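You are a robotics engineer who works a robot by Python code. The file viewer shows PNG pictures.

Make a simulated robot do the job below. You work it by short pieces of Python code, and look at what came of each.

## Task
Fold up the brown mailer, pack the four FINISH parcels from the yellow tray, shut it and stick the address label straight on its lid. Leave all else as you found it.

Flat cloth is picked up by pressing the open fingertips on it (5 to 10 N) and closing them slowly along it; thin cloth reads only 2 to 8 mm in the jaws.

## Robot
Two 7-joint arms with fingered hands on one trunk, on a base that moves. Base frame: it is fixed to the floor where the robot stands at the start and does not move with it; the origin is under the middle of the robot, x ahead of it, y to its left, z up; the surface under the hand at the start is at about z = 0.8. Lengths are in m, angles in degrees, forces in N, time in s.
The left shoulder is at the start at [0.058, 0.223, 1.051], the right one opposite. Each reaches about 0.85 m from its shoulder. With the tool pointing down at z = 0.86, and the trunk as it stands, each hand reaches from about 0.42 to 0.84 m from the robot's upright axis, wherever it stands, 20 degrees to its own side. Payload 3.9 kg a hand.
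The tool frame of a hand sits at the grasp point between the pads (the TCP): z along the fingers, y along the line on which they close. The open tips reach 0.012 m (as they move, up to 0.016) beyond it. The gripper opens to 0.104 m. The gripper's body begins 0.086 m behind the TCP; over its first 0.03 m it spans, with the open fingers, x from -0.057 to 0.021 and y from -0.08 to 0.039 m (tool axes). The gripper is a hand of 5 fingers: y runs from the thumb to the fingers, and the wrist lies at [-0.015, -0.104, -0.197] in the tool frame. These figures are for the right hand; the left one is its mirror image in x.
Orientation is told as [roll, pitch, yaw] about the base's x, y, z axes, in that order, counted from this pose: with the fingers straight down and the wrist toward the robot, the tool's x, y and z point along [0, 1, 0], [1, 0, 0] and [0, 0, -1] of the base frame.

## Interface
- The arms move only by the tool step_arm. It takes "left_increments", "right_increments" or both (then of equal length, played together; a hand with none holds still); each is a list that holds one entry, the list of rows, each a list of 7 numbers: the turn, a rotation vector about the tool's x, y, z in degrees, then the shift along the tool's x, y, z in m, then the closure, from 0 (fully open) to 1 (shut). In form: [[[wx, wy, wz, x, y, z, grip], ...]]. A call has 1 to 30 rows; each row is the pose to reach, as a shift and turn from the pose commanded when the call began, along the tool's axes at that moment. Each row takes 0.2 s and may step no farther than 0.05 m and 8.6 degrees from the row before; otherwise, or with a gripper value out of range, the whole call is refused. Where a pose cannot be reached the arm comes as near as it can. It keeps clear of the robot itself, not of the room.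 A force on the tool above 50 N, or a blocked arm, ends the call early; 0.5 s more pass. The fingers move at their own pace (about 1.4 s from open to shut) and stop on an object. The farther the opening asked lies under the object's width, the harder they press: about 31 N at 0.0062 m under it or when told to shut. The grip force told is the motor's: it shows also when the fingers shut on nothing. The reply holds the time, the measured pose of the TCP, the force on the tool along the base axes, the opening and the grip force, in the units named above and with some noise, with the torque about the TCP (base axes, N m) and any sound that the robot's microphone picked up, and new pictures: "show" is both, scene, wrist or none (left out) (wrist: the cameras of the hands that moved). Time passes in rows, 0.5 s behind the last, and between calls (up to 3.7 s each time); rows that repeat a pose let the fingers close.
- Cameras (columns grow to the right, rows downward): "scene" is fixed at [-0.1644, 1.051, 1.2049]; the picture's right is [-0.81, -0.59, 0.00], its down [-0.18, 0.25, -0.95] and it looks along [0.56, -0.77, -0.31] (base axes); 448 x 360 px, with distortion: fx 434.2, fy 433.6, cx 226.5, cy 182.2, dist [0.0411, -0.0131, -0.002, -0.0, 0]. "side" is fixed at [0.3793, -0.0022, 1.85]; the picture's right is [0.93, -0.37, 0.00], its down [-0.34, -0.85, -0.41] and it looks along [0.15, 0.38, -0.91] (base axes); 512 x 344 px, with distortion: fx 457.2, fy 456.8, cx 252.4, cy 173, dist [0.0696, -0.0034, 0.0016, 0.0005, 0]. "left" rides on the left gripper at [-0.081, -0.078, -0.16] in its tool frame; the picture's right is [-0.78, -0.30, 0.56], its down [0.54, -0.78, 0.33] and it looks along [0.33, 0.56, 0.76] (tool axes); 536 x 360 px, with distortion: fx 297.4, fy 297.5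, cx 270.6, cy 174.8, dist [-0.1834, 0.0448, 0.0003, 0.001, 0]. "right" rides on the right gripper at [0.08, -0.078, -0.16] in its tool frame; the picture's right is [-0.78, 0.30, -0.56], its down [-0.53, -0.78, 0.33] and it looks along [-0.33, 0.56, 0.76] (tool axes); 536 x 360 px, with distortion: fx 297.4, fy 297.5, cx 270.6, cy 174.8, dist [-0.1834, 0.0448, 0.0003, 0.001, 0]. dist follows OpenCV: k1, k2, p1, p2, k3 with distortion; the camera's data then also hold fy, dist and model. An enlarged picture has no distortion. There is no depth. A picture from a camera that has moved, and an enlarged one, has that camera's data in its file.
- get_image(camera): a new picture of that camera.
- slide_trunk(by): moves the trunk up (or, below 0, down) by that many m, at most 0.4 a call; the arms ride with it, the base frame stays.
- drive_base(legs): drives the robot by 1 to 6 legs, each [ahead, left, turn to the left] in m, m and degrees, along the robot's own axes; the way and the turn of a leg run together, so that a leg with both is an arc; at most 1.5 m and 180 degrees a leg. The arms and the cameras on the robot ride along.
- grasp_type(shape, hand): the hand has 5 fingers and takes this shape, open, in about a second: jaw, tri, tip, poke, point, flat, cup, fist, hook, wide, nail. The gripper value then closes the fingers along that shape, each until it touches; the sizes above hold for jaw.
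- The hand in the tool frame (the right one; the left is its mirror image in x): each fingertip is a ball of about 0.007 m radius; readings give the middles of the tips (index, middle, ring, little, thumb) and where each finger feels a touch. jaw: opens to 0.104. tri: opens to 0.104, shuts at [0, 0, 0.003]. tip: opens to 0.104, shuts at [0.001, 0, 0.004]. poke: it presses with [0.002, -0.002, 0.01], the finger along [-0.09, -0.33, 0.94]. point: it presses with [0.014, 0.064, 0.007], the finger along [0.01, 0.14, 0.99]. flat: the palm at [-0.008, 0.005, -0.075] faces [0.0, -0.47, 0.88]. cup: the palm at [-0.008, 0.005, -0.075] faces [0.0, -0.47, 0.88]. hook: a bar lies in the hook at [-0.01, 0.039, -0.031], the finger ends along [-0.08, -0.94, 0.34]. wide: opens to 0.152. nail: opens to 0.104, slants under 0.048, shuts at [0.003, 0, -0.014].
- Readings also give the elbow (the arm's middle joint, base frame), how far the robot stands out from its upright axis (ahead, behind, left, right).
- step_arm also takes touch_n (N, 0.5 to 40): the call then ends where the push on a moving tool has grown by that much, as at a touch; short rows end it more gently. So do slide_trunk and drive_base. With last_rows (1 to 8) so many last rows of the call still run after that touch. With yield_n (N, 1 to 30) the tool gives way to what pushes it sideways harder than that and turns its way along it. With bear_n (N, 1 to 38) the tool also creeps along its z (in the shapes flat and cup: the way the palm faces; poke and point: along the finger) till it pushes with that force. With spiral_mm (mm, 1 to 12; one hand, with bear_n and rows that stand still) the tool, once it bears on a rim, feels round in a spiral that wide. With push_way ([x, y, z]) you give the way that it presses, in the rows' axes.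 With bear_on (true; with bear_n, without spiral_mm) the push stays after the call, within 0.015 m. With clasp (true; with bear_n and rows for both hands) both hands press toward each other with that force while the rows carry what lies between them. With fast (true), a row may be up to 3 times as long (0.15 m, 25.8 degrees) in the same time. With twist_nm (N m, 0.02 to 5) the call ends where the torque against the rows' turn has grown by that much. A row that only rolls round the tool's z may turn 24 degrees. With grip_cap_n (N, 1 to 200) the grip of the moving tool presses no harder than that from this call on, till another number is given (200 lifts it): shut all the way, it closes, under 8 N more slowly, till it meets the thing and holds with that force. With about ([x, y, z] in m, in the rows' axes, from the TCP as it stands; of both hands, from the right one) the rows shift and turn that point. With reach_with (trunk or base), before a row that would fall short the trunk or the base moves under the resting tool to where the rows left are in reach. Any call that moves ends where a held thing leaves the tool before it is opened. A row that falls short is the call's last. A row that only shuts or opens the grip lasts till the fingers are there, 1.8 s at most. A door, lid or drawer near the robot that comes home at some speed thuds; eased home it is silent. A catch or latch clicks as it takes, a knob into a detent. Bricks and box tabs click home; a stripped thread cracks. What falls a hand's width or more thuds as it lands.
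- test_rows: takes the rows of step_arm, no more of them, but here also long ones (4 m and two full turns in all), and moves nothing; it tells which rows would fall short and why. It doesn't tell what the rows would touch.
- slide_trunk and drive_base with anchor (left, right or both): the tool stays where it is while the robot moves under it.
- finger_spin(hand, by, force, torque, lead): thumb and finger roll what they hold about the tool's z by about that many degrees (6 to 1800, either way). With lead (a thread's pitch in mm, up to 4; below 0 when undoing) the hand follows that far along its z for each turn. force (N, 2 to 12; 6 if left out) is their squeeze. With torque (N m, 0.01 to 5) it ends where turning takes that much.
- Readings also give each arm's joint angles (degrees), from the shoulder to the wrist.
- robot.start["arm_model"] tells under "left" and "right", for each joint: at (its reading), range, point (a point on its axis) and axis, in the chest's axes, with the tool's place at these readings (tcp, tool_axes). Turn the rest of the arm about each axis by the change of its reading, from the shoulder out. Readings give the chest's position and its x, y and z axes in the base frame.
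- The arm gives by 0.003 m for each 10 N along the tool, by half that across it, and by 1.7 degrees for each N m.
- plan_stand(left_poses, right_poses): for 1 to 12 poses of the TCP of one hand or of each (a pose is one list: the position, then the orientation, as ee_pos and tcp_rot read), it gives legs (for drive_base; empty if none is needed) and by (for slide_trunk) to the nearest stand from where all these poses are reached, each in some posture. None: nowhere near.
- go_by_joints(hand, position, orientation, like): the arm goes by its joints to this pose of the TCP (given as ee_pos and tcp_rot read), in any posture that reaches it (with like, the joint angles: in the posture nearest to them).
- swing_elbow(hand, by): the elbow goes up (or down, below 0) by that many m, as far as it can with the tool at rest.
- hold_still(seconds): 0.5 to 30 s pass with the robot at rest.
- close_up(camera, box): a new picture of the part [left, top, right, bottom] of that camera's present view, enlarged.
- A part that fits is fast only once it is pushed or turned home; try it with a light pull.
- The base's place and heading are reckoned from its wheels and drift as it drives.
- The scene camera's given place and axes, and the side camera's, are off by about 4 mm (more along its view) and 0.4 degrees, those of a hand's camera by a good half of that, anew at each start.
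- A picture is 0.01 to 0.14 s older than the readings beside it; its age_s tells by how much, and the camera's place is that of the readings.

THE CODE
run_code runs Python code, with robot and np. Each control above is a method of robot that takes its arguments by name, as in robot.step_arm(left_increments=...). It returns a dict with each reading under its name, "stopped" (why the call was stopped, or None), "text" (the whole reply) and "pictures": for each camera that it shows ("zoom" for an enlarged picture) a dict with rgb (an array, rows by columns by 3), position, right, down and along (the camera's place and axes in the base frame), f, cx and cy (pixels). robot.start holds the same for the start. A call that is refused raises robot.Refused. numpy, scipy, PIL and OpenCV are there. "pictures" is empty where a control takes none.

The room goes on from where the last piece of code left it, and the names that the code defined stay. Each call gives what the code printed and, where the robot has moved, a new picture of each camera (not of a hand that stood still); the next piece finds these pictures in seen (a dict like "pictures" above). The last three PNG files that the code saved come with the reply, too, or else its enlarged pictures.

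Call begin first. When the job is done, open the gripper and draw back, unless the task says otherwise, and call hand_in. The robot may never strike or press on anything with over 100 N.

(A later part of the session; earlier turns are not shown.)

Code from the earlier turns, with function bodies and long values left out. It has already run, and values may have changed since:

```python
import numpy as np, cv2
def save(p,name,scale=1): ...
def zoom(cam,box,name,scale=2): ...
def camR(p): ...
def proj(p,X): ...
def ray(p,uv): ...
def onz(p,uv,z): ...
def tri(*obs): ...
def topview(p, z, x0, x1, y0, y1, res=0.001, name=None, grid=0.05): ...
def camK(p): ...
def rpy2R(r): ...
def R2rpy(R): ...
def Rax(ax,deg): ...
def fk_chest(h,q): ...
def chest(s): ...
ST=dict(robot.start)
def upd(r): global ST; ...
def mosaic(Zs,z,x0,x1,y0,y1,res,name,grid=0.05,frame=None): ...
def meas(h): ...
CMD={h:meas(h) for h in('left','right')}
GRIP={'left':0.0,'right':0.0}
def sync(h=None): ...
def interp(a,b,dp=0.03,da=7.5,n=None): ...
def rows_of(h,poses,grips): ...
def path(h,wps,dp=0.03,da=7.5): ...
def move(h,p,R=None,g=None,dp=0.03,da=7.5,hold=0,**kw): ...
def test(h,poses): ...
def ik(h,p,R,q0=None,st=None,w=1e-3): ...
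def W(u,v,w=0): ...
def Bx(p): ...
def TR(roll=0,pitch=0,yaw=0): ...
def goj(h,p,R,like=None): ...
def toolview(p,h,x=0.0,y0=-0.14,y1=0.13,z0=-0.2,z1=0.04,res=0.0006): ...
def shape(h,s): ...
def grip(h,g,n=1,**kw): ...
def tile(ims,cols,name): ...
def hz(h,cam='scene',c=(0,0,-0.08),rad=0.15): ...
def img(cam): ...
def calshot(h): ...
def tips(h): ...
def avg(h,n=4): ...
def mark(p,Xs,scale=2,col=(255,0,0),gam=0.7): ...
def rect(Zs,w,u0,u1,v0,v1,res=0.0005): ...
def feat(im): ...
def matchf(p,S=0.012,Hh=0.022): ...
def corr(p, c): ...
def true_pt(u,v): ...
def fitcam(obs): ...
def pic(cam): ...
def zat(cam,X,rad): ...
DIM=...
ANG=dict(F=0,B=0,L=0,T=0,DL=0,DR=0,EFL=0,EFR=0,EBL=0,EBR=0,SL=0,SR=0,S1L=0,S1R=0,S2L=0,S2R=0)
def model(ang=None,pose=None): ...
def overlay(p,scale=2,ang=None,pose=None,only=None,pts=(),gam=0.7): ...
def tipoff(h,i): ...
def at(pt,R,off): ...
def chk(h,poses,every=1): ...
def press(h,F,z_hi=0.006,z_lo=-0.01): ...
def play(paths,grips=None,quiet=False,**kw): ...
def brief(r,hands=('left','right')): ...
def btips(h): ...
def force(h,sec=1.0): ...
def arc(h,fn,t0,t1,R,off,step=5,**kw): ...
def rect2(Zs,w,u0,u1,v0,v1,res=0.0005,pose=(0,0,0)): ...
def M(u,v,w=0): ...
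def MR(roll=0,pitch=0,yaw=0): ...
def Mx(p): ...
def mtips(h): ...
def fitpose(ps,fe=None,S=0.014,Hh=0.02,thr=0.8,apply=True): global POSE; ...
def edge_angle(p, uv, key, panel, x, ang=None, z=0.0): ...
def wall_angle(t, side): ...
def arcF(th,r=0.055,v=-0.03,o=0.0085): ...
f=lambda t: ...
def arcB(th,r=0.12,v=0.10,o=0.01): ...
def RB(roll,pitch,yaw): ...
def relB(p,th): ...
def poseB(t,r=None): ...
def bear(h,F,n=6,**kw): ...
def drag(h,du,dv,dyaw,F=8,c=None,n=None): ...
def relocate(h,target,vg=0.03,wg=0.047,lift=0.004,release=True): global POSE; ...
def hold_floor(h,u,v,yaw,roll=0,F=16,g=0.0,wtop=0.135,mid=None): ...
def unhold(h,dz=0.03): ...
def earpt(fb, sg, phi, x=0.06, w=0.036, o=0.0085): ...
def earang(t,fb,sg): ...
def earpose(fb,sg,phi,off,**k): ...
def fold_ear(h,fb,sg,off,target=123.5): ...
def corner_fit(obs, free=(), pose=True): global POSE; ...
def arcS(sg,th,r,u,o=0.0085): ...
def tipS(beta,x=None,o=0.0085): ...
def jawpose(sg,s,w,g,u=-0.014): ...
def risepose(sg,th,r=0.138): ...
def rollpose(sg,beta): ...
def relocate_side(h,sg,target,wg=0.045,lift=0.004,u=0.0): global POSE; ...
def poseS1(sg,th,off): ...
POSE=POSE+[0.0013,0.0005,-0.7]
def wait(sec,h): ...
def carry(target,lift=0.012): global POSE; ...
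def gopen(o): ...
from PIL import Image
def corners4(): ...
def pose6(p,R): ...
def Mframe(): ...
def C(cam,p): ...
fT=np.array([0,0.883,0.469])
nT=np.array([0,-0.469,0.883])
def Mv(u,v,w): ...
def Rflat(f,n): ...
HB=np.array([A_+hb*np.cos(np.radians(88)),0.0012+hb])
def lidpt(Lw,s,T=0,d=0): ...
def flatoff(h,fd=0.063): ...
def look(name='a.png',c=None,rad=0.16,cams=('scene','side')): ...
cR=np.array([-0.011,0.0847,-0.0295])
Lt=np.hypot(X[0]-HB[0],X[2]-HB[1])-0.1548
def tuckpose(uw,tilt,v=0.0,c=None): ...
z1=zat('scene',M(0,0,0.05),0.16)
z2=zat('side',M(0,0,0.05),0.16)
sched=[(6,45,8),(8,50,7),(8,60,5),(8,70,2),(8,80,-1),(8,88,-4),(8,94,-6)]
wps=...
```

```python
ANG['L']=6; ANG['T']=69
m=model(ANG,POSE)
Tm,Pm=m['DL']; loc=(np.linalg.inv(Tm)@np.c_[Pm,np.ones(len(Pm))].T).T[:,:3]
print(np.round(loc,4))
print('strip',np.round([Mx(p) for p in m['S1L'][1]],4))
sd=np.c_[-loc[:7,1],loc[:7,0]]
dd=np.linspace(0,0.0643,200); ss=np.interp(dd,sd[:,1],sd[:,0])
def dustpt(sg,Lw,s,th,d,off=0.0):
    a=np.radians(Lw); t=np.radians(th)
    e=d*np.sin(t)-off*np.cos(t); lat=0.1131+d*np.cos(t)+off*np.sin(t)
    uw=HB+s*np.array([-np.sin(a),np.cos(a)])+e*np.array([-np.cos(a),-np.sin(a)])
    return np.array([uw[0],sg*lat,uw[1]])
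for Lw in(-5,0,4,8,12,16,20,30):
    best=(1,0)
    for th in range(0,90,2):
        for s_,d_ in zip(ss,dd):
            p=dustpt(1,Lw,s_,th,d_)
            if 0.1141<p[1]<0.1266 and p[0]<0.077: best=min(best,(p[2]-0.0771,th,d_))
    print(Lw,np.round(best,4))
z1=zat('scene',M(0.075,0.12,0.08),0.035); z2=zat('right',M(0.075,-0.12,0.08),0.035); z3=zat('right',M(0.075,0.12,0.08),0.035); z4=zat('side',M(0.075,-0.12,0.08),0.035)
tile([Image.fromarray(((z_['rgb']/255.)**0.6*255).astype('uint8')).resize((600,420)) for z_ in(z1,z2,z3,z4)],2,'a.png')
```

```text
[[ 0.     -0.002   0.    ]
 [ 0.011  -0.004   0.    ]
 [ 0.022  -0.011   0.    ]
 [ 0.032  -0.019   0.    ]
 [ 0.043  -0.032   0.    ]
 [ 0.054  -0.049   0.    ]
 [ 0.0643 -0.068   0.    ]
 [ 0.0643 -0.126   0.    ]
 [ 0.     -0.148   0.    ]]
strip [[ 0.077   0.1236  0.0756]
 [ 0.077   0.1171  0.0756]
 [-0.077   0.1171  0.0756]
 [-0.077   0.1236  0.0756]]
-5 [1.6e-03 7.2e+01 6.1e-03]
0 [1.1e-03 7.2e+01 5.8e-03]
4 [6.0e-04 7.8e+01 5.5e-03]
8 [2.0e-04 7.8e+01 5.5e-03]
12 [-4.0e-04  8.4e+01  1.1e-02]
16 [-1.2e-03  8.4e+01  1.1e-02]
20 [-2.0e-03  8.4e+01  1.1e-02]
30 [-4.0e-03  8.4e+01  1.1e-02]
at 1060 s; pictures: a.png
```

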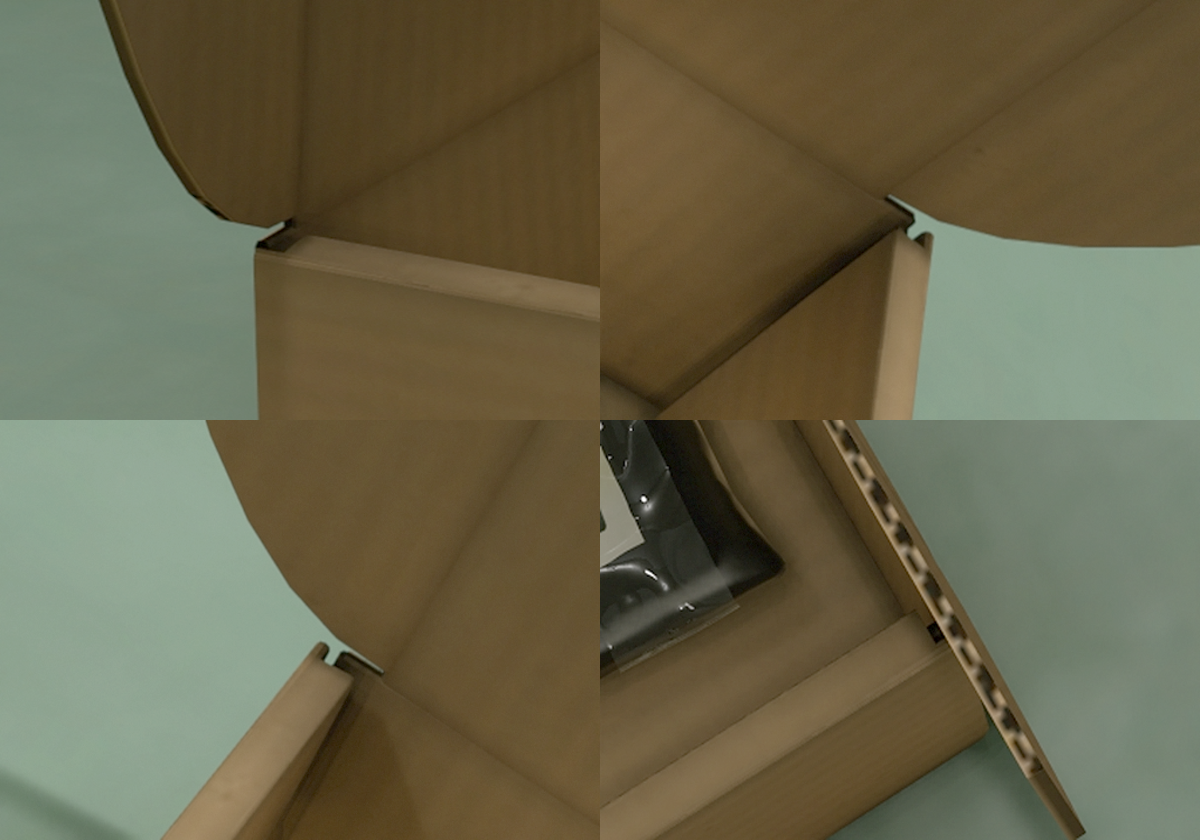

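```python
SG={'left':1,'right':-1}
def cflat(h,fd=0.059): return np.array([0.011*SG[h],0,0])+fd*fT-0.0655*nT
def sidepose(h,X,t=10,pitch=0,fd=0.059):
    sg=SG[h]; t=np.radians(t); p=np.radians(pitch)
    f=Mv(np.cos(t)*np.cos(p),-sg*np.sin(t)*np.cos(p),-np.sin(p)); n=Mv(-np.sin(t),-sg*np.cos(t),0)
    R=Rflat(f,n)
    return (M(*X)-R@cflat(h,fd),R)
for h in('left','right'):
    sg=SG[h]
    e0=dustpt(sg,4,0.097,0,0.0643)
    A0=sidepose(h,e0+[-0.06,sg*0.07,0.03],pitch=4); A1=sidepose(h,e0+[0,sg*0.025,0],pitch=4)
    pre=[(M(-0.10,sg*0.20,0.30),CMD[h][1])] if h=='right' else []
    pp=path(h,pre+[A0,A1],0.04,8)
    arc_=[sidepose(h,dustpt(sg,4,0.097,th,0.0643),10,4) for th in (0,30,60,90)]
    print(h,len(pp),test(h,pp+arc_)[:300])
    chk(h,pp+arc_,3)
    globals()['pp_'+h]=pp
```

```text
left 15 every row is in reach
left fingertips at the last pose, as now bent (base frame): [[0.302, 0.445, 0.989], [0.313, 0.449, 0.967], [0.302, 0.45, 0.945], [0.274, 0.45, 0.925], [0.26, 0.452, 1.022]]
    [-0.106  0.26   0.385] [ 89.  89. -52. 131. 100. -64.  25.] 0.0 0.0 elb [-0.42  0.55  0.4 ] wr [-0.23  0.36  0.54]
    [-0.089  0.24   0.339] [ 80.  95. -63. 133. 100. -38.  36.] 0.0 0.0 elb [-0.46  0.55  0.4 ] wr [-0.22  0.38  0.46]
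    [-0.072  0.22   0.294] [ 71.  96. -75. 133.  94. -13.  50.] 0.0 0.0 elb [-0.46  0.55  0.4 ] wr [-0.21  0.38  0.37]
    [-0.055  0.201  0.248] [ 61.  89. -85. 130. 110.  12.  42.] 0.0 0.0 elb [-0.42  0.55  0.38] wr [-0.21  0.36  0.28]
    [-0.024  0.173  0.207] [ 54.  76. -87. 123. 109.  26.  49.] 0.0 0.0 elb [-0.37  0.53  0.33] wr [-0.19  0.33  0.2 ]
    [0.018 0.119 0.187] [ 58.  62. -90. 116. 121.  29.  37.] 0.0 0.0 elb [-0.31  0.5   0.3 ] wr [-0.15  0.27  0.18]
    [-0.045  0.053  0.182] [ 55.  56. -96. 127. 131.  44.  20.] 0.0 0.0 elb [-0.29  0.48  0.27] wr [-0.21  0.21  0.18]
right 21 right hand would fall short: row 3, 4, 5, 6, 7, 8, 9, 10, 11, 12, 13, 14, 15, 16, 17 (row 3: joint 4 at its end (1 is at the shoulder); short by 0.018 m and 0.0 degrees; another posture of the arm reaches the last pose; with reach_with the robot looks for a place from which the rows are in reach)
ri
    [-0.103 -0.032  0.263] [  94.   21.  -85.  139.   44. -113.  104.] 0.0 0.0 elb [-0.14 -0.33  0.41] wr [-0.26 -0.05  0.42]
    [-0.091 -0.136  0.285] [  76.   39.  -58.  142.   44. -113.   76.] 0.012 3.6 elb [-0.2  -0.42  0.33] wr [-0.23 -0.15  0.45]
    [-0.079 -0.206  0.293] [  51.   50.  -24.  142.   49. -102.   59.] 0.011 3.1 elb [-0.28 -0.47  0.27] wr [-0.22 -0.25  0.46]
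    [-0.067 -0.204  0.272] [ 23.  46.  -1. 142.  50. -85.  60.] 0.002 0.7 elb [-0.35 -0.46  0.19] wr [-0.22 -0.3   0.4 ]
    [-0.055 -0.202  0.252] [  7.  35.  12. 137.  56. -71.  56.] 0.0 0.0 elb [-0.41 -0.41  0.13] wr [-0.21 -0.33  0.34]
    [-0.044 -0.2    0.231] [ -1.  23.  16. 129.  67. -59.  50.] 0.0 0.0 elb [-0.45 -0.36  0.09] wr [-0.2  -0.36  0.27]
    [-0.016 -0.183  0.207] [ -0.  14.  14. 119.  74. -52.  44.] 0.0 0.0 elb [-0.44 -0.31  0.07] wr [-0.17 -0.34  0.2 ]
    [ 0.023 -0.127  0.187] [  5.   8.   5. 113.  65. -48.  43.] 0.0 0.0 elb [-0.41 -0.27  0.07] wr [-0.13 -0.29  0.18]
    [-0.043 -0.064  0.182] [ -7.  -0.  -1. 125.  54. -46.  45.] 0.0 0.0 elb [-0.48 -0.22  0.06] wr [-0.2  -0.22  0.18]
at 1060 s; pictures: scene, side
```

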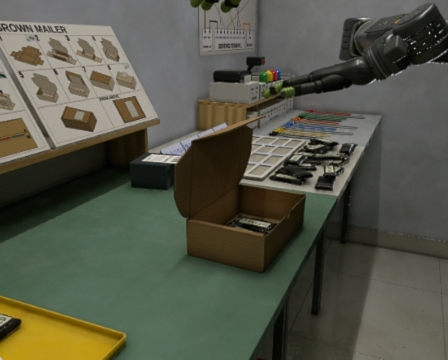

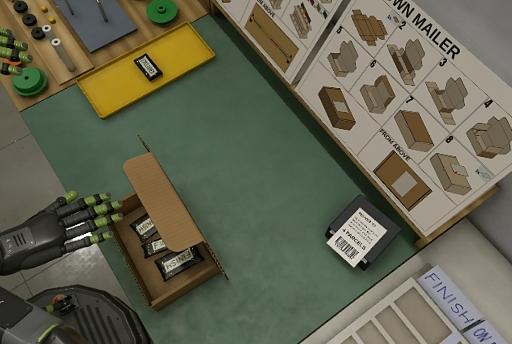

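```python
h='right'; sg=-1
e0=dustpt(sg,4,0.097,0,0.0643)
A0=sidepose(h,e0+[-0.04,sg*0.09,0.03],pitch=4); A1=sidepose(h,e0+[0,sg*0.025,0],pitch=4)
pp_right=path(h,[(M(-0.05,-0.08,0.33),CMD[h][1]),(M(-0.03,-0.24,0.33),CMD[h][1]),A0,A1],0.04,8)
t=test(h,pp_right); print(len(pp_right),t[:200])
if t.startswith('every'):
    r=play({'right':pp_right},{'right':0.0})
    r=play({'left':pp_left},{'left':0.0})
    sync()
    print(mtips('left'),mtips('right'))
    print(Bx(np.array(ST['left_elbow'])),Bx(np.array(ST['right_elbow'])))
    zz=look(c=M(0.05,0,0.15),rad=0.22)
```

```text
24 every row is in reach
right fingertips at the last pose, as now bent (base frame): [[0.417, 0.154, 0.993], [0.426, 0.158, 0.969], [0.416, 0.154, 0.948], [0.391, 0.145, 0.928], [0.377, 0.139, 1.024]]
t=1065.9 stop=None
  right: box=[0.0205, -0.1519, 0.189] rpy=[88.2, 3.8, -16.5] F=[0.0, 0.2, 0.4] open=0.0961 gf=0.1 q=[18, 56, -38, 112, -1, -3, 147]
t=1070.6 stop=None
  left: box=[0.018, 0.1431, 0.1863] rpy=[-88.1, 3.9, 19.1] F=[0.1, 0.1, 0.1] open=0.0 gf=0.1 q=[2, 14, 5, 116, 66, -43, 48]
[[0.0906 0.1961 0.192 ]
 [0.1022 0.1985 0.1696]
 [0.0908 0.2004 0.1477]
 [0.0645 0.2052 0.1277]
 [0.0504 0.2096 0.2241]] [[ 0.0887 -0.2033  0.1928]
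 [ 0.0984 -0.2002  0.1698]
 [ 0.0869 -0.2034  0.1481]
 [ 0.061  -0.2079  0.1281]
 [ 0.0467 -0.2124  0.2242]]
[-0.42620535  0.30057712  0.0724    ] [-0.38299474 -0.48814028  0.2076    ]
at 1071 s; pictures: scene, right, left, side, a.png
```

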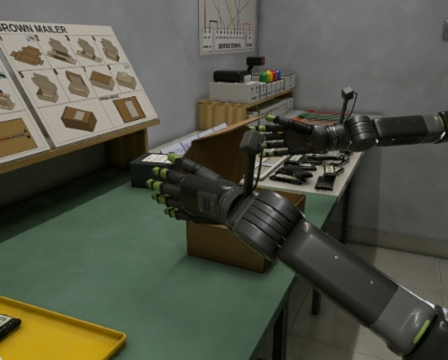

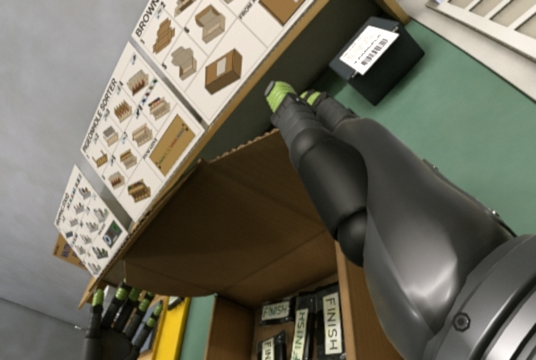

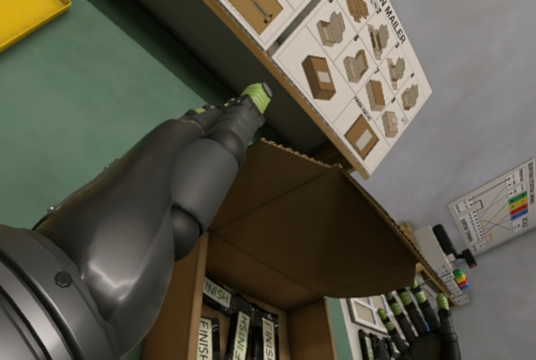

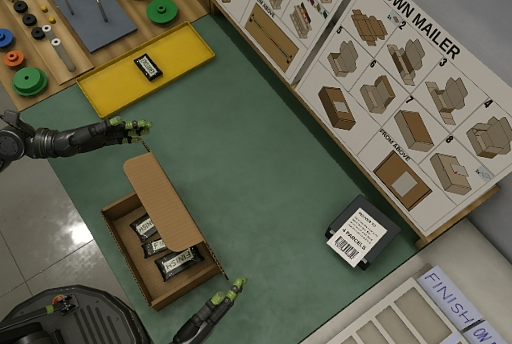

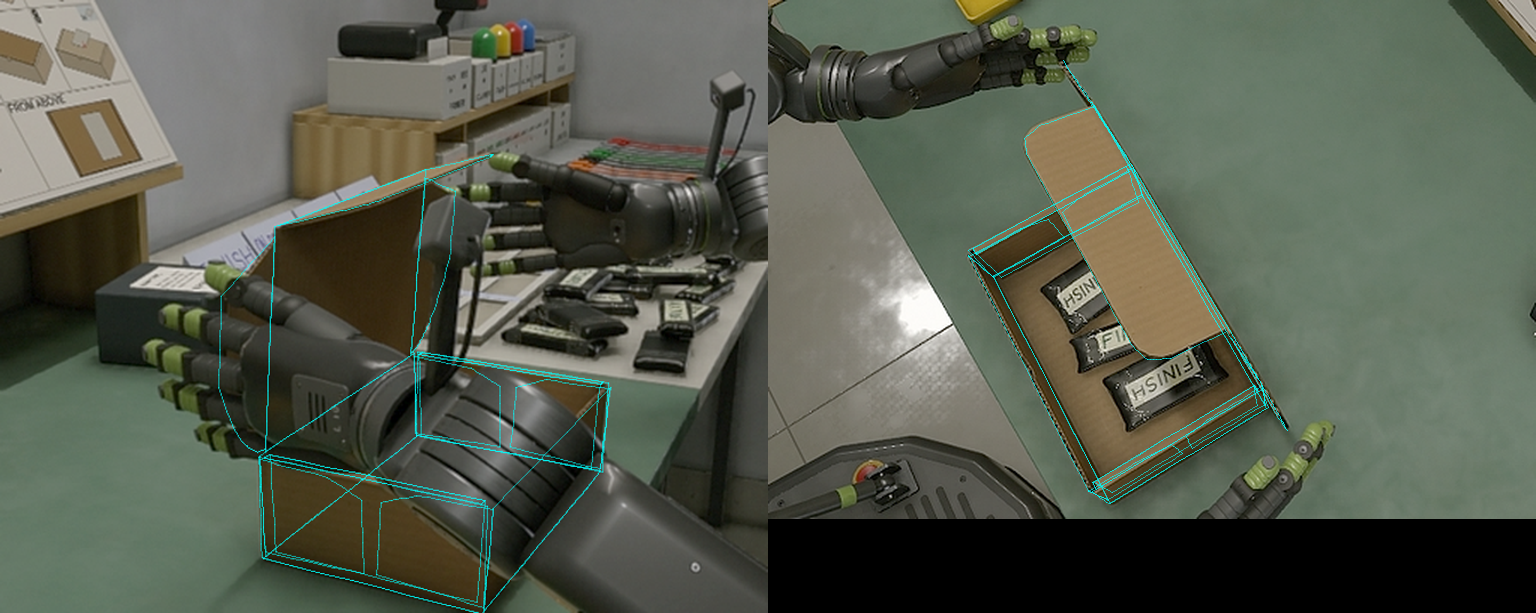

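```python
r=robot.swing_elbow(hand='right',by=-0.14); upd(r); print(r['stopped'],r['right_joint angles'],Bx(np.array(r['right_elbow'])))
sync()
print(mtips('right'))
```

```text
None [4.1, 14.2, 5.8, 112.6, 70.9, -46.2, 43.9] [-0.41582986 -0.30669413  0.0724    ]
[[ 0.0882 -0.2021  0.1923]
 [ 0.0978 -0.199   0.1692]
 [ 0.0864 -0.2022  0.1476]
 [ 0.0605 -0.2068  0.1275]
 [ 0.0463 -0.2112  0.2236]]
at 1073 s; pictures: scene, side
```

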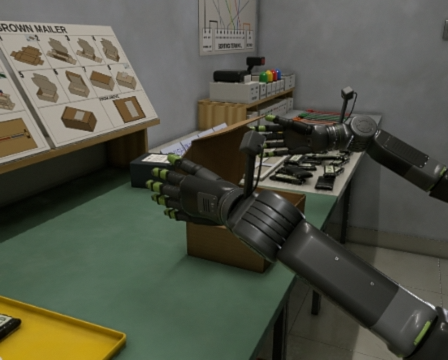

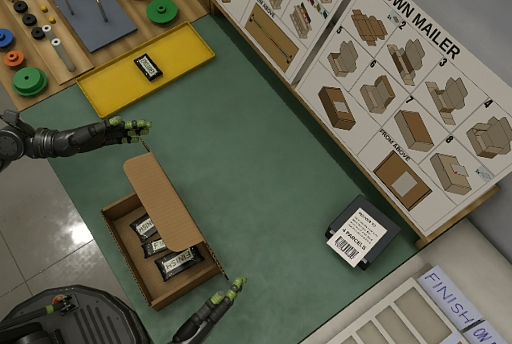

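```python
def both(tl,tr,dp=0.003,da=3,**kw):
    pa=path('left',tl if isinstance(tl,list) else [tl],dp,da); pb=path('right',tr if isinstance(tr,list) else [tr],dp,da)
    n=max(len(pa),len(pb))
    def res(p,h):
        if len(p)==n: return p
        from scipy.spatial.transform import Rotation as Ro, Slerp
        P=[CMD[h]]+list(p); t=np.linspace(0,1,len(P)); tt=np.linspace(0,1,n+1)[1:]
        pos=np.array([x[0] for x in P]); S=Slerp(t,Ro.from_matrix([x[1] for x in P]))
        return [(np.array([np.interp(a,t,pos[:,k]) for k in range(3)]),S(a).as_matrix()) for a in tt]
    return play({'left':res(pa,'left'),'right':res(pb,'right')},{'left':GRIP['left'],'right':GRIP['right']},**kw)
def F2(sec=0.6):
    r=robot.hold_still(seconds=sec); upd(r)
    Rm=Mframe()[1]
    return {h:np.round(Rm.T@np.array(r[h+'_mean force']),1) for h in('left','right')}
def cpos(h): 
    p,R=meas(h); return np.round(Mx(p+R@cflat(h)),4)
EL=dustpt(1,4,0.097,0,0.0643); ER=dustpt(-1,4,0.097,0,0.0643); print(EL,ER)
r=both(sidepose('left',EL+[0,0.004,0],10,4),sidepose('right',ER+[0,-0.004,0],10,4),dp=0.005,quiet=True)
print(F2(),cpos('left'),cpos('right'))
for x in (0.0,0.002,0.004):
    r=both(sidepose('left',EL+[0,-x,0],10,4),sidepose('right',ER+[0,x,0],10,4),dp=0.002,quiet=True)
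    f=F2(); print(x,f,cpos('left'),cpos('right'),ST['left_touch'],ST['right_touch'])
    if f['left'][1]>2.5: break
zz=look(c=M(0.05,0,0.15),rad=0.2)
```

```text
[0.07571269 0.1774     0.17186371] [ 0.07571269 -0.1774      0.17186371]
{'left': array([ 0.2,  0.9, -0.3]), 'right': array([ 0.3,  0.1, -0.3])} [0.0729 0.1795 0.1743] [ 0.0792 -0.1796  0.172 ]
0.0 {'left': array([0.1, 0.6, 0.3]), 'right': array([ 0.3, -1.4, -0.2])} [0.0735 0.1752 0.1757] [ 0.0795 -0.177   0.1724] [[-0.0107, 0.0747, -0.0295], None, None, None, None] [None, None, [-0.0319, 0.0829, -0.0305], None, None]
0.002 {'left': array([-0. ,  2.8,  0.7]), 'right': array([ 0.2, -2.6,  0.1])} [0.0736 0.1752 0.1744] [ 0.0786 -0.1759  0.1719] [[-0.0117, 0.073, -0.0321], None, None, None, None] [[0.0121, 0.0779, -0.0343], None, [-0.0327, 0.0824, -0.032], None, None]
at 1079 s; pictures: scene, right, left, side, a.png
```

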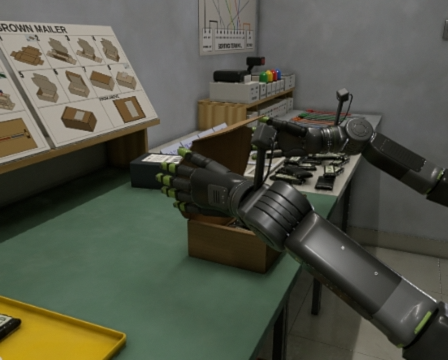

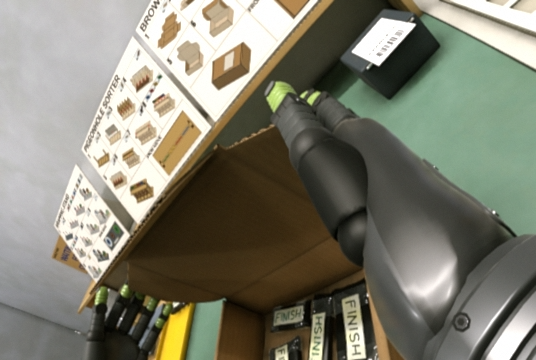

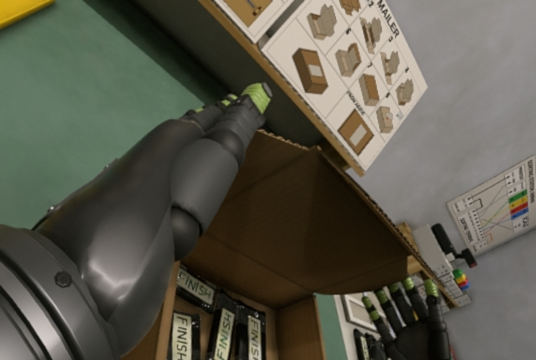

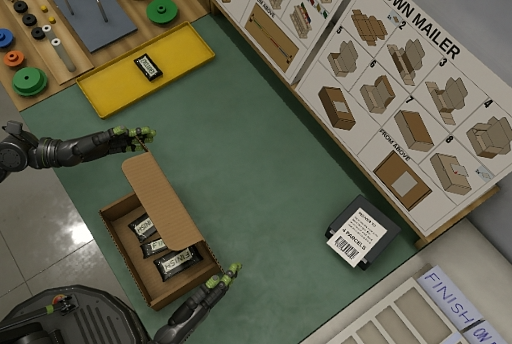

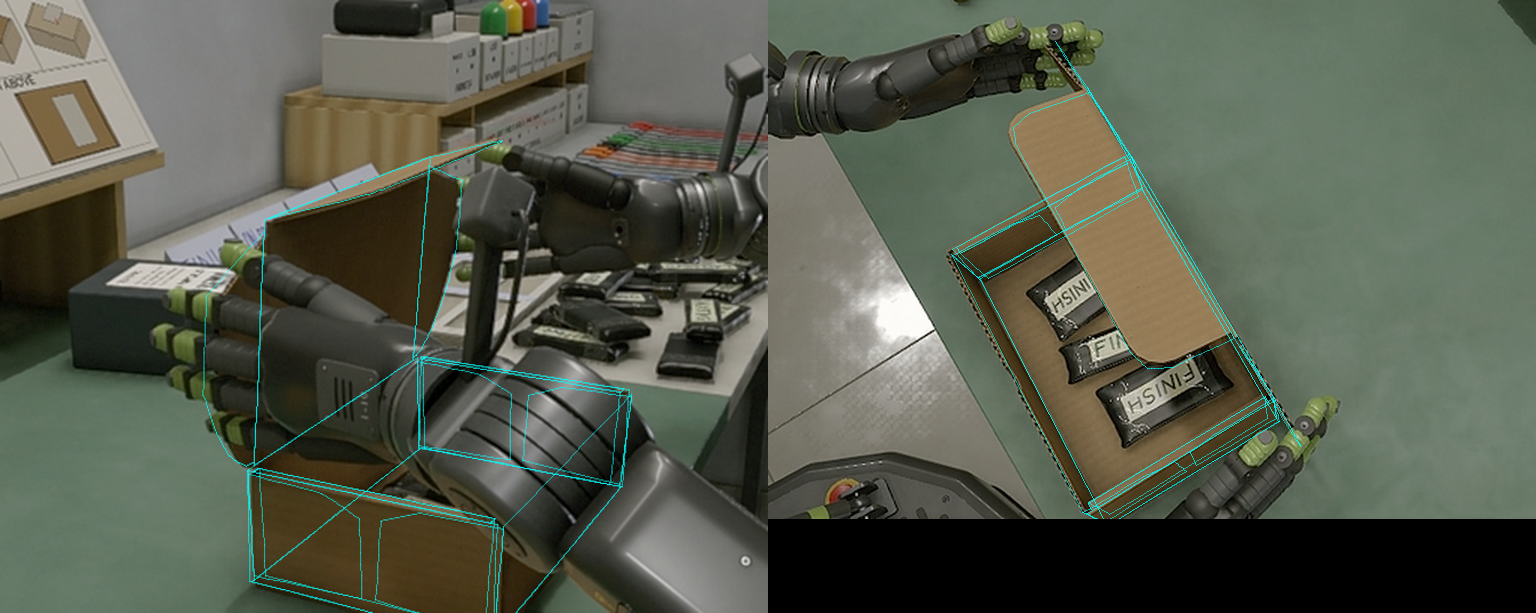

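```python
offL=np.array([-0.001,-0.002,0])
for th,ex in ((8,0.001),(14,0.003),(20,0.004),(26,0.005),(32,0.005),(38,0.005)):
    X=dustpt(1,4,0.097,th,0.0643)+offL+[0,-ex,0]
    r=play({'left':path('left',[sidepose('left',X,10,4)],0.002,3)},{'left':0.0},quiet=True)
    f=F2(0.5); print(th,f,cpos('left'),cpos('right'))
    if abs(f['left'][1])>16: break
ANG['DL']=th
zz=look(c=M(0.05,0,0.15),rad=0.2)
```

```text
8 {'left': array([-0.1,  3.4, -0. ]), 'right': array([-0. , -3.6, -0. ])} [0.0654 0.174  0.1741] [ 0.0801 -0.1754  0.1724]
14 {'left': array([-0.3,  4.2, -0.2]), 'right': array([ 0.4, -5. , -0.3])} [0.0579 0.1705 0.1737] [ 0.0787 -0.1767  0.1727]
20 {'left': array([ 0. ,  2.1, -0. ]), 'right': array([ 0.3, -2.5,  0.1])} [0.0516 0.1664 0.173 ] [ 0.0786 -0.1742  0.1722]
26 {'left': array([0. , 3.8, 0.3]), 'right': array([ 0.5, -3.3, -0.1])} [0.0459 0.1648 0.173 ] [ 0.0792 -0.1741  0.1728]
32 {'left': array([-0.4,  4.7,  0.2]), 'right': array([ 0.7, -3.8, -0.2])} [0.0385 0.1618 0.1728] [ 0.0793 -0.1747  0.1726]
38 {'left': array([-0.4,  2.9, -0.4]), 'right': array([ 0.4, -2.9,  0.2])} [0.0334 0.157  0.1718] [ 0.0787 -0.1749  0.1727]
at 1091 s; pictures: scene, right, left, side, a.png
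```

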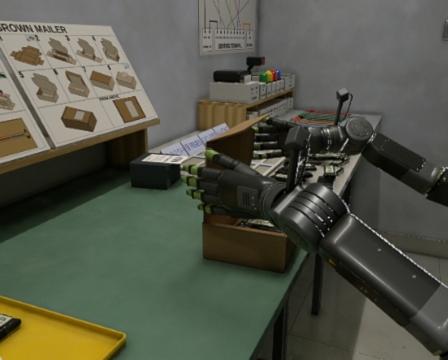

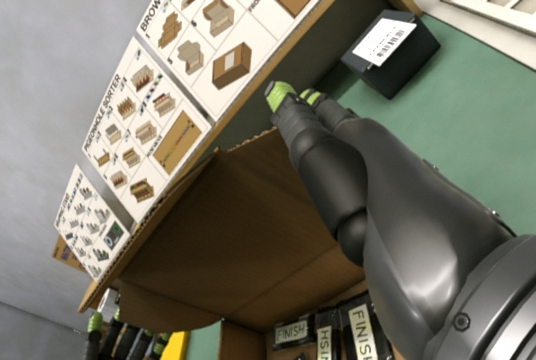

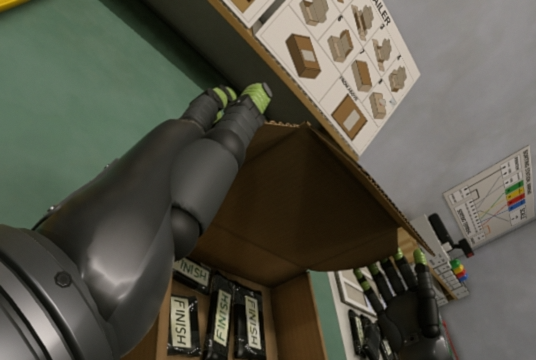

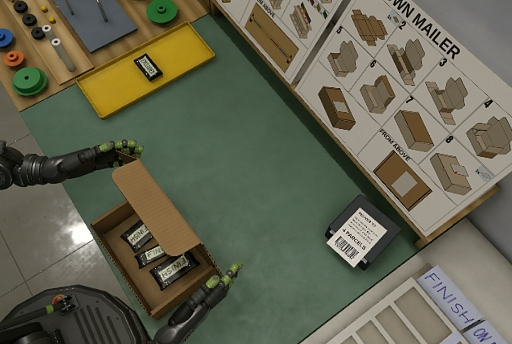

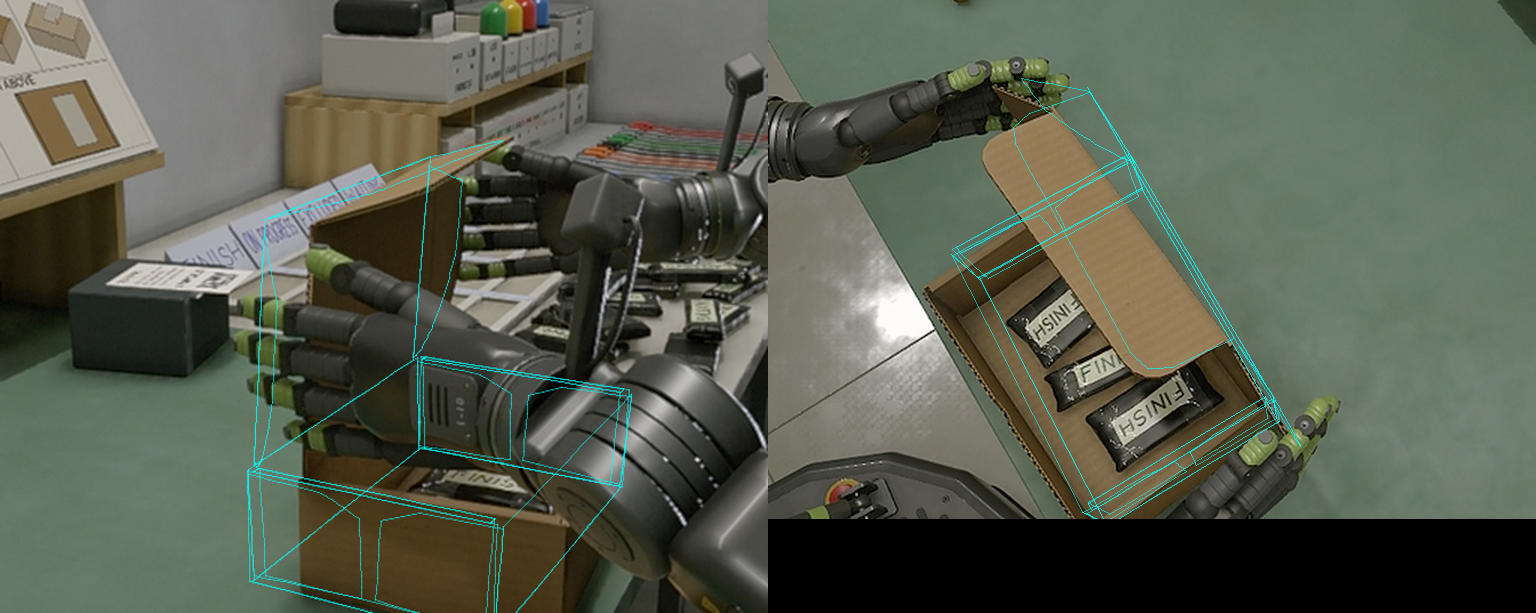

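```python
for h in('left','right'):
    print(h,[None if t is None else np.round([t[0],np.array(t)@fT,np.array(t)@nT],4).tolist() for t in ST[h+'_touch']])
    t=np.array(ST[h+'_fingertips']); print(np.round(np.c_[t[:,0],t@fT,t@nT],4))
z1=zat('side',M(0.03,0.15,0.18),0.06); z2=zat('right',M(0.03,0.15,0.18),0.07); z3=zat('side',M(0.07,-0.17,0.18),0.06); z4=zat('left',M(0.07,-0.17,0.18),0.07)
tile([Image.fromarray(((z_['rgb']/255.)**0.6*255).astype('uint8')).resize((640,430)) for z_ in(z1,z2,z3,z4)],2,'a.png')
```

```text
left [None, None, None, [0.0534, 0.0494, -0.0647], None]
[[-0.012   0.0741 -0.0717]
 [ 0.0101  0.0847 -0.0671]
 [ 0.0322  0.0751 -0.0668]
 [ 0.0548  0.0499 -0.0699]
 [-0.0402  0.0278 -0.0688]]
right [[0.0121, 0.0477, -0.0686], None, None, None, None]
[[ 0.0117  0.0736 -0.0682]
 [-0.0103  0.0853 -0.0662]
 [-0.0315  0.073  -0.0649]
 [-0.0548  0.0504 -0.0673]
 [ 0.0399  0.0284 -0.069 ]]
at 1091 s; pictures: a.png
```

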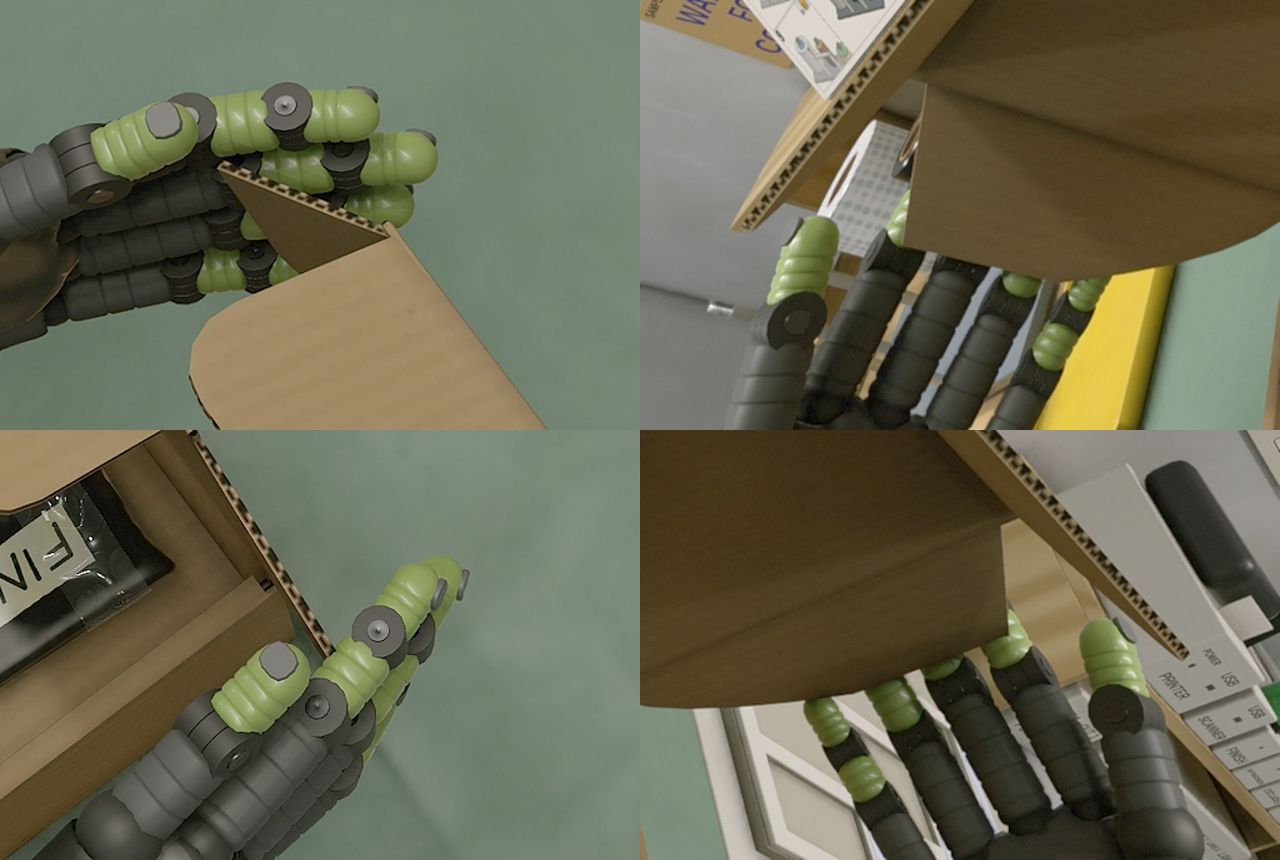

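```python
p,R=CMD['left']; X0=Mx(p+R@cflat('left',0.036)); print(X0)
r=play({'left':path('left',[sidepose('left',X0+[0,-0.002,0],-6,4,fd=0.036)],0.004,2)},{'left':0.0},quiet=True)
print(F2(0.5))
for v_,t_ in ((0.150,-7),(0.142,-8),(0.134,-9),(0.126,-10)):
    r=play({'left':path('left',[sidepose('left',[0.011,v_,X0[2]],t_,4,fd=0.036)],0.002,3)},{'left':0.0},quiet=True)
    f=F2(0.5); print(v_,f,[None if t is None else round(float(np.array(t)@fT),4) for t in ST['left_touch']],[None if t is None else round(float(np.array(t)@fT),4) for t in ST['right_touch']])
    if abs(f['left'][1])>14: break
ANG['DL']=75
zz=look(c=M(0.05,0,0.15),rad=0.2)
```

```text
[0.01263065 0.16075257 0.17070638]
{'left': array([-0.5,  3.7, -1. ]), 'right': array([ 0.6, -3.4, -0.2])}
0.15 {'left': array([-1.4,  4.9, -1.3]), 'right': array([ 0.9, -4.7,  0.4])} [None, None, None, 0.0439, None] [0.0458, None, 0.0497, None, None]
0.142 {'left': array([-0.7,  2.5, -0.7]), 'right': array([ 0.6, -3.2,  0. ])} [None, None, None, 0.0441, None] [0.0452, None, 0.0478, None, None]
0.134 {'left': array([-0.5,  2. , -0.8]), 'right': array([ 0.4, -2. , -0.3])} [None, None, None, 0.0439, None] [0.0453, None, 0.0478, None, None]
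0.126 {'left': array([-0.7,  2. , -0.6]), 'right': array([ 0.3, -2.1, -0.4])} [None, None, None, 0.0445, None] [0.044, None, 0.0473, None, None]
at 1102 s; pictures: scene, left, side, a.png
```

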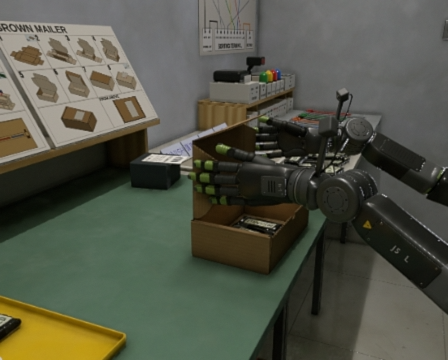

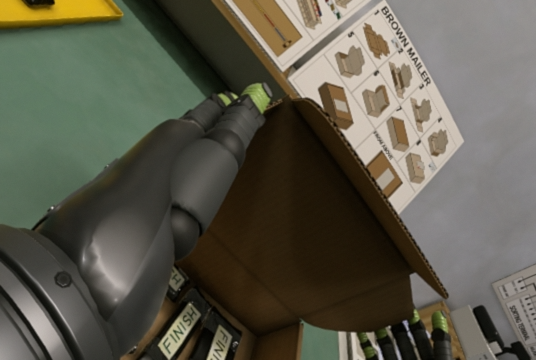

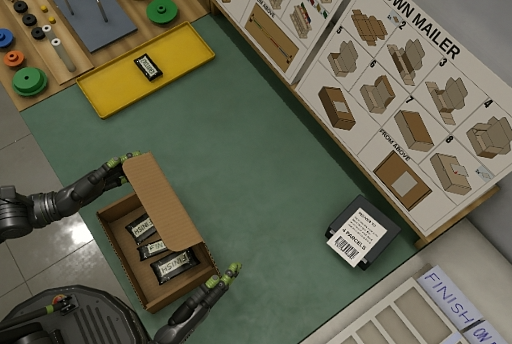

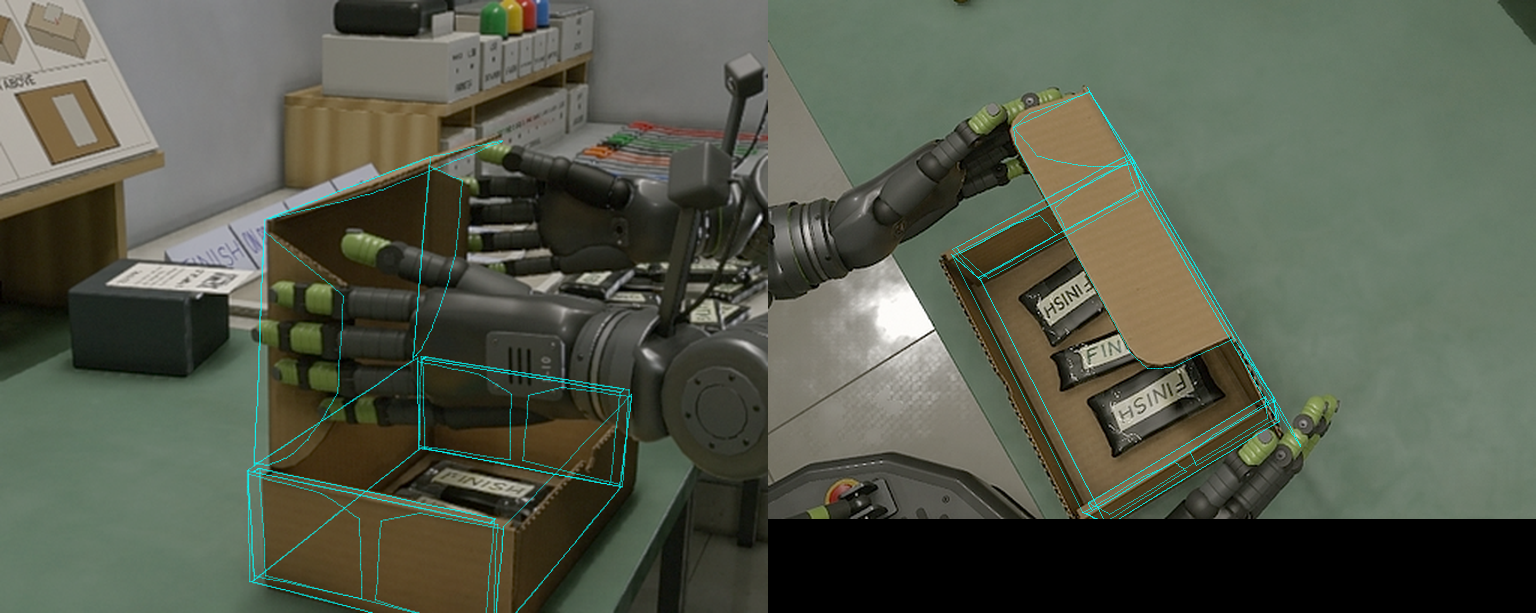

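```python
def tf(h): return [None if t is None else round(float(np.array(t)@fT),3) for t in ST[h+'_touch']]
r=play({'left':path('left',[sidepose('left',[0.013,0.119,X0[2]],0,4,fd=0.036)],0.002,2)},{'left':0.0},quiet=True)
print(F2(0.5),tf('left'),tf('right'))
p,R=CMD['right']; Y0=Mx(p+R@cflat('right',0.046)); print(Y0)
r=play({'right':path('right',[sidepose('right',Y0+[0,0.001,0],0,4,fd=0.046)],0.002,2)},{'right':0.0},quiet=True)
print(F2(0.5),tf('left'),tf('right'))
for du,dv,t_ in ((-0.008,0.002,-1),(-0.016,0.005,-2),(-0.024,0.009,-3),(-0.030,0.014,-4)):
    r=play({'right':path('right',[sidepose('right',Y0+[du,dv,0],t_,4,fd=0.046)],0.002,3)},{'right':0.0},quiet=True)
    f=F2(0.5); print(du,dv,f,tf('left'),tf('right'))
    if abs(f['right'][1])>12: break
ANG['DL']=88; ANG['DR']=25; ANG['L']=3
zz=look(c=M(0.05,0,0.15),rad=0.2)
```

```text
{'left': array([ 0.1,  2.2, -0.2]), 'right': array([ 0.1, -1.9, -0.1])} [None, None, None, 0.049, None] [0.042, None, 0.047, 0.05, None]
[ 0.06294362 -0.17765153  0.17277039]
{'left': array([-0.4,  1.6,  0.2]), 'right': array([ 0.2, -1. ,  0.1])} [None, None, None, 0.048, None] [None, None, None, 0.049, None]
-0.008 0.002 {'left': array([-0.5,  1.7, -0.1]), 'right': array([ 0.1, -1.8, -0. ])} [None, None, None, 0.049, None] [None, None, 0.048, None, None]
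-0.016 0.005 {'left': array([-0.1,  2.5, -0.4]), 'right': array([ 0.3, -2.8, -1. ])} [0.074, None, None, 0.05, None] [None, None, 0.049, None, None]
-0.024 0.009 {'left': array([ 0.2,  4.3, -0.2]), 'right': array([ 0. , -4.3, -0.6])} [0.073, 0.085, None, None, None] [0.044, None, 0.047, 0.051, None]
-0.03 0.014 {'left': array([ 0.6,  5.5, -0.2]), 'right': array([-0.1, -5.1,  0.2])} [0.074, 0.084, 0.075, None, None] [0.043, None, 0.047, 0.049, None]
at 1115 s; pictures: scene, right, left, side, a.png
```

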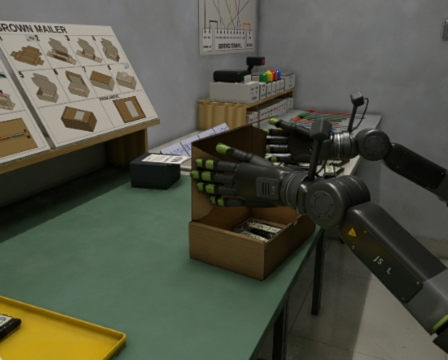

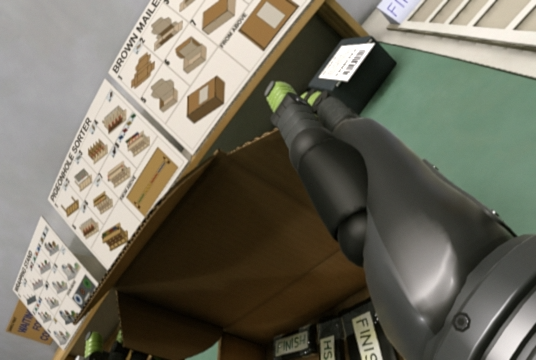

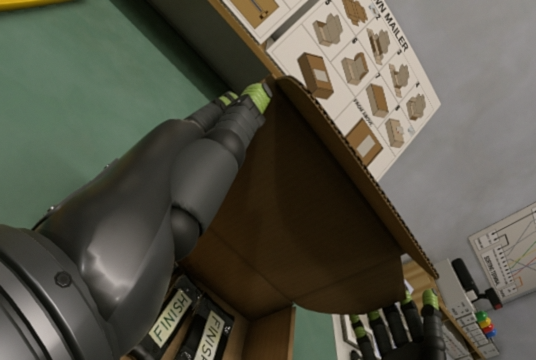

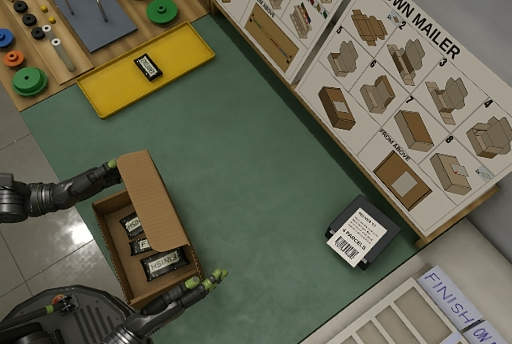

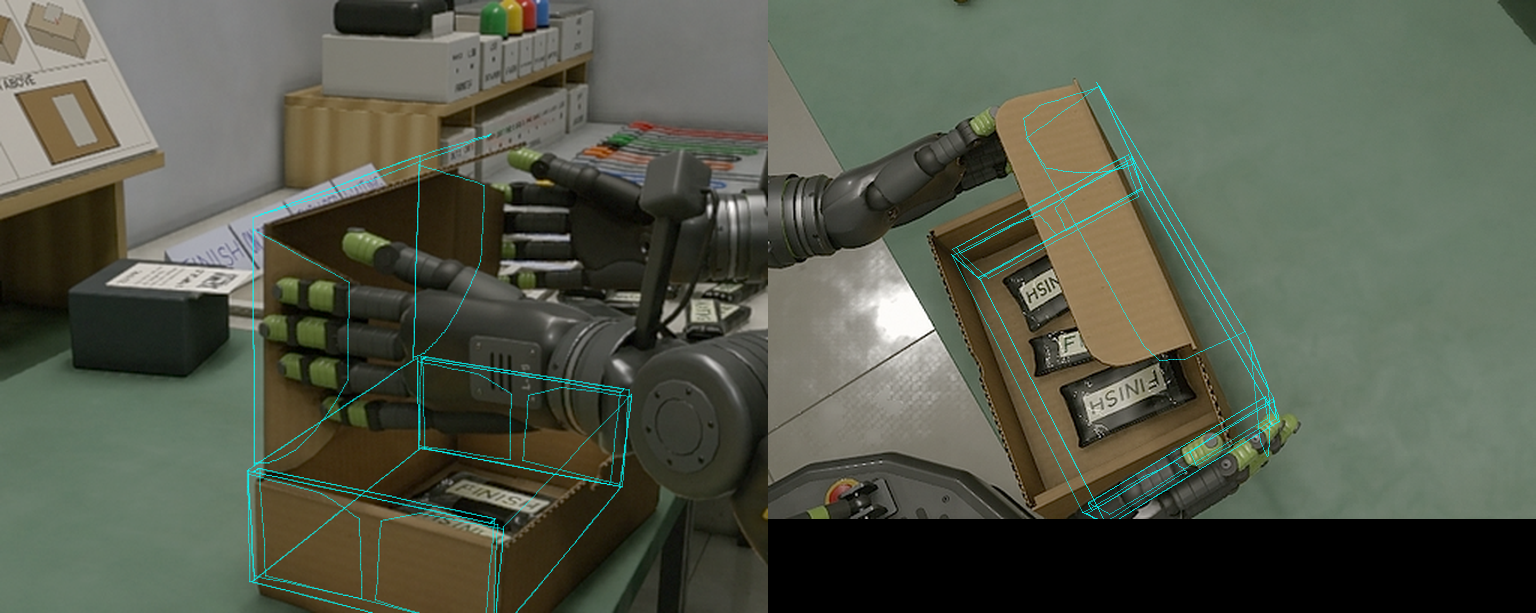

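```python
zs_=zat('side',M(-0.02,0,0.1),0.19)
def big(p,name,s=2,gam=0.6):
    im=Image.fromarray(((p['rgb']/255.)**gam*255).astype('uint8')); im=im.resize((int(im.width*s),int(im.height*s)),Image.LANCZOS); im.save(name); return im
big(zs_,'a.png')
pr=pic('right'); pl=pic('left')
big(pr,'b.png'); big(pl,'c.png')
print(mtips('left'),mtips('right'))
```

```text
[[0.0494 0.1229 0.1946]
 [0.0579 0.1219 0.17  ]
 [0.0482 0.1223 0.1494]
 [0.0206 0.1233 0.1294]
 [0.0055 0.1231 0.2254]] [[ 0.0655 -0.1691  0.1932]
 [ 0.0762 -0.1691  0.1706]
 [ 0.0642 -0.169   0.1485]
 [ 0.0376 -0.1683  0.1285]
 [ 0.0229 -0.1672  0.2247]]
at 1115 s; pictures: a.png, b.png, c.png
```

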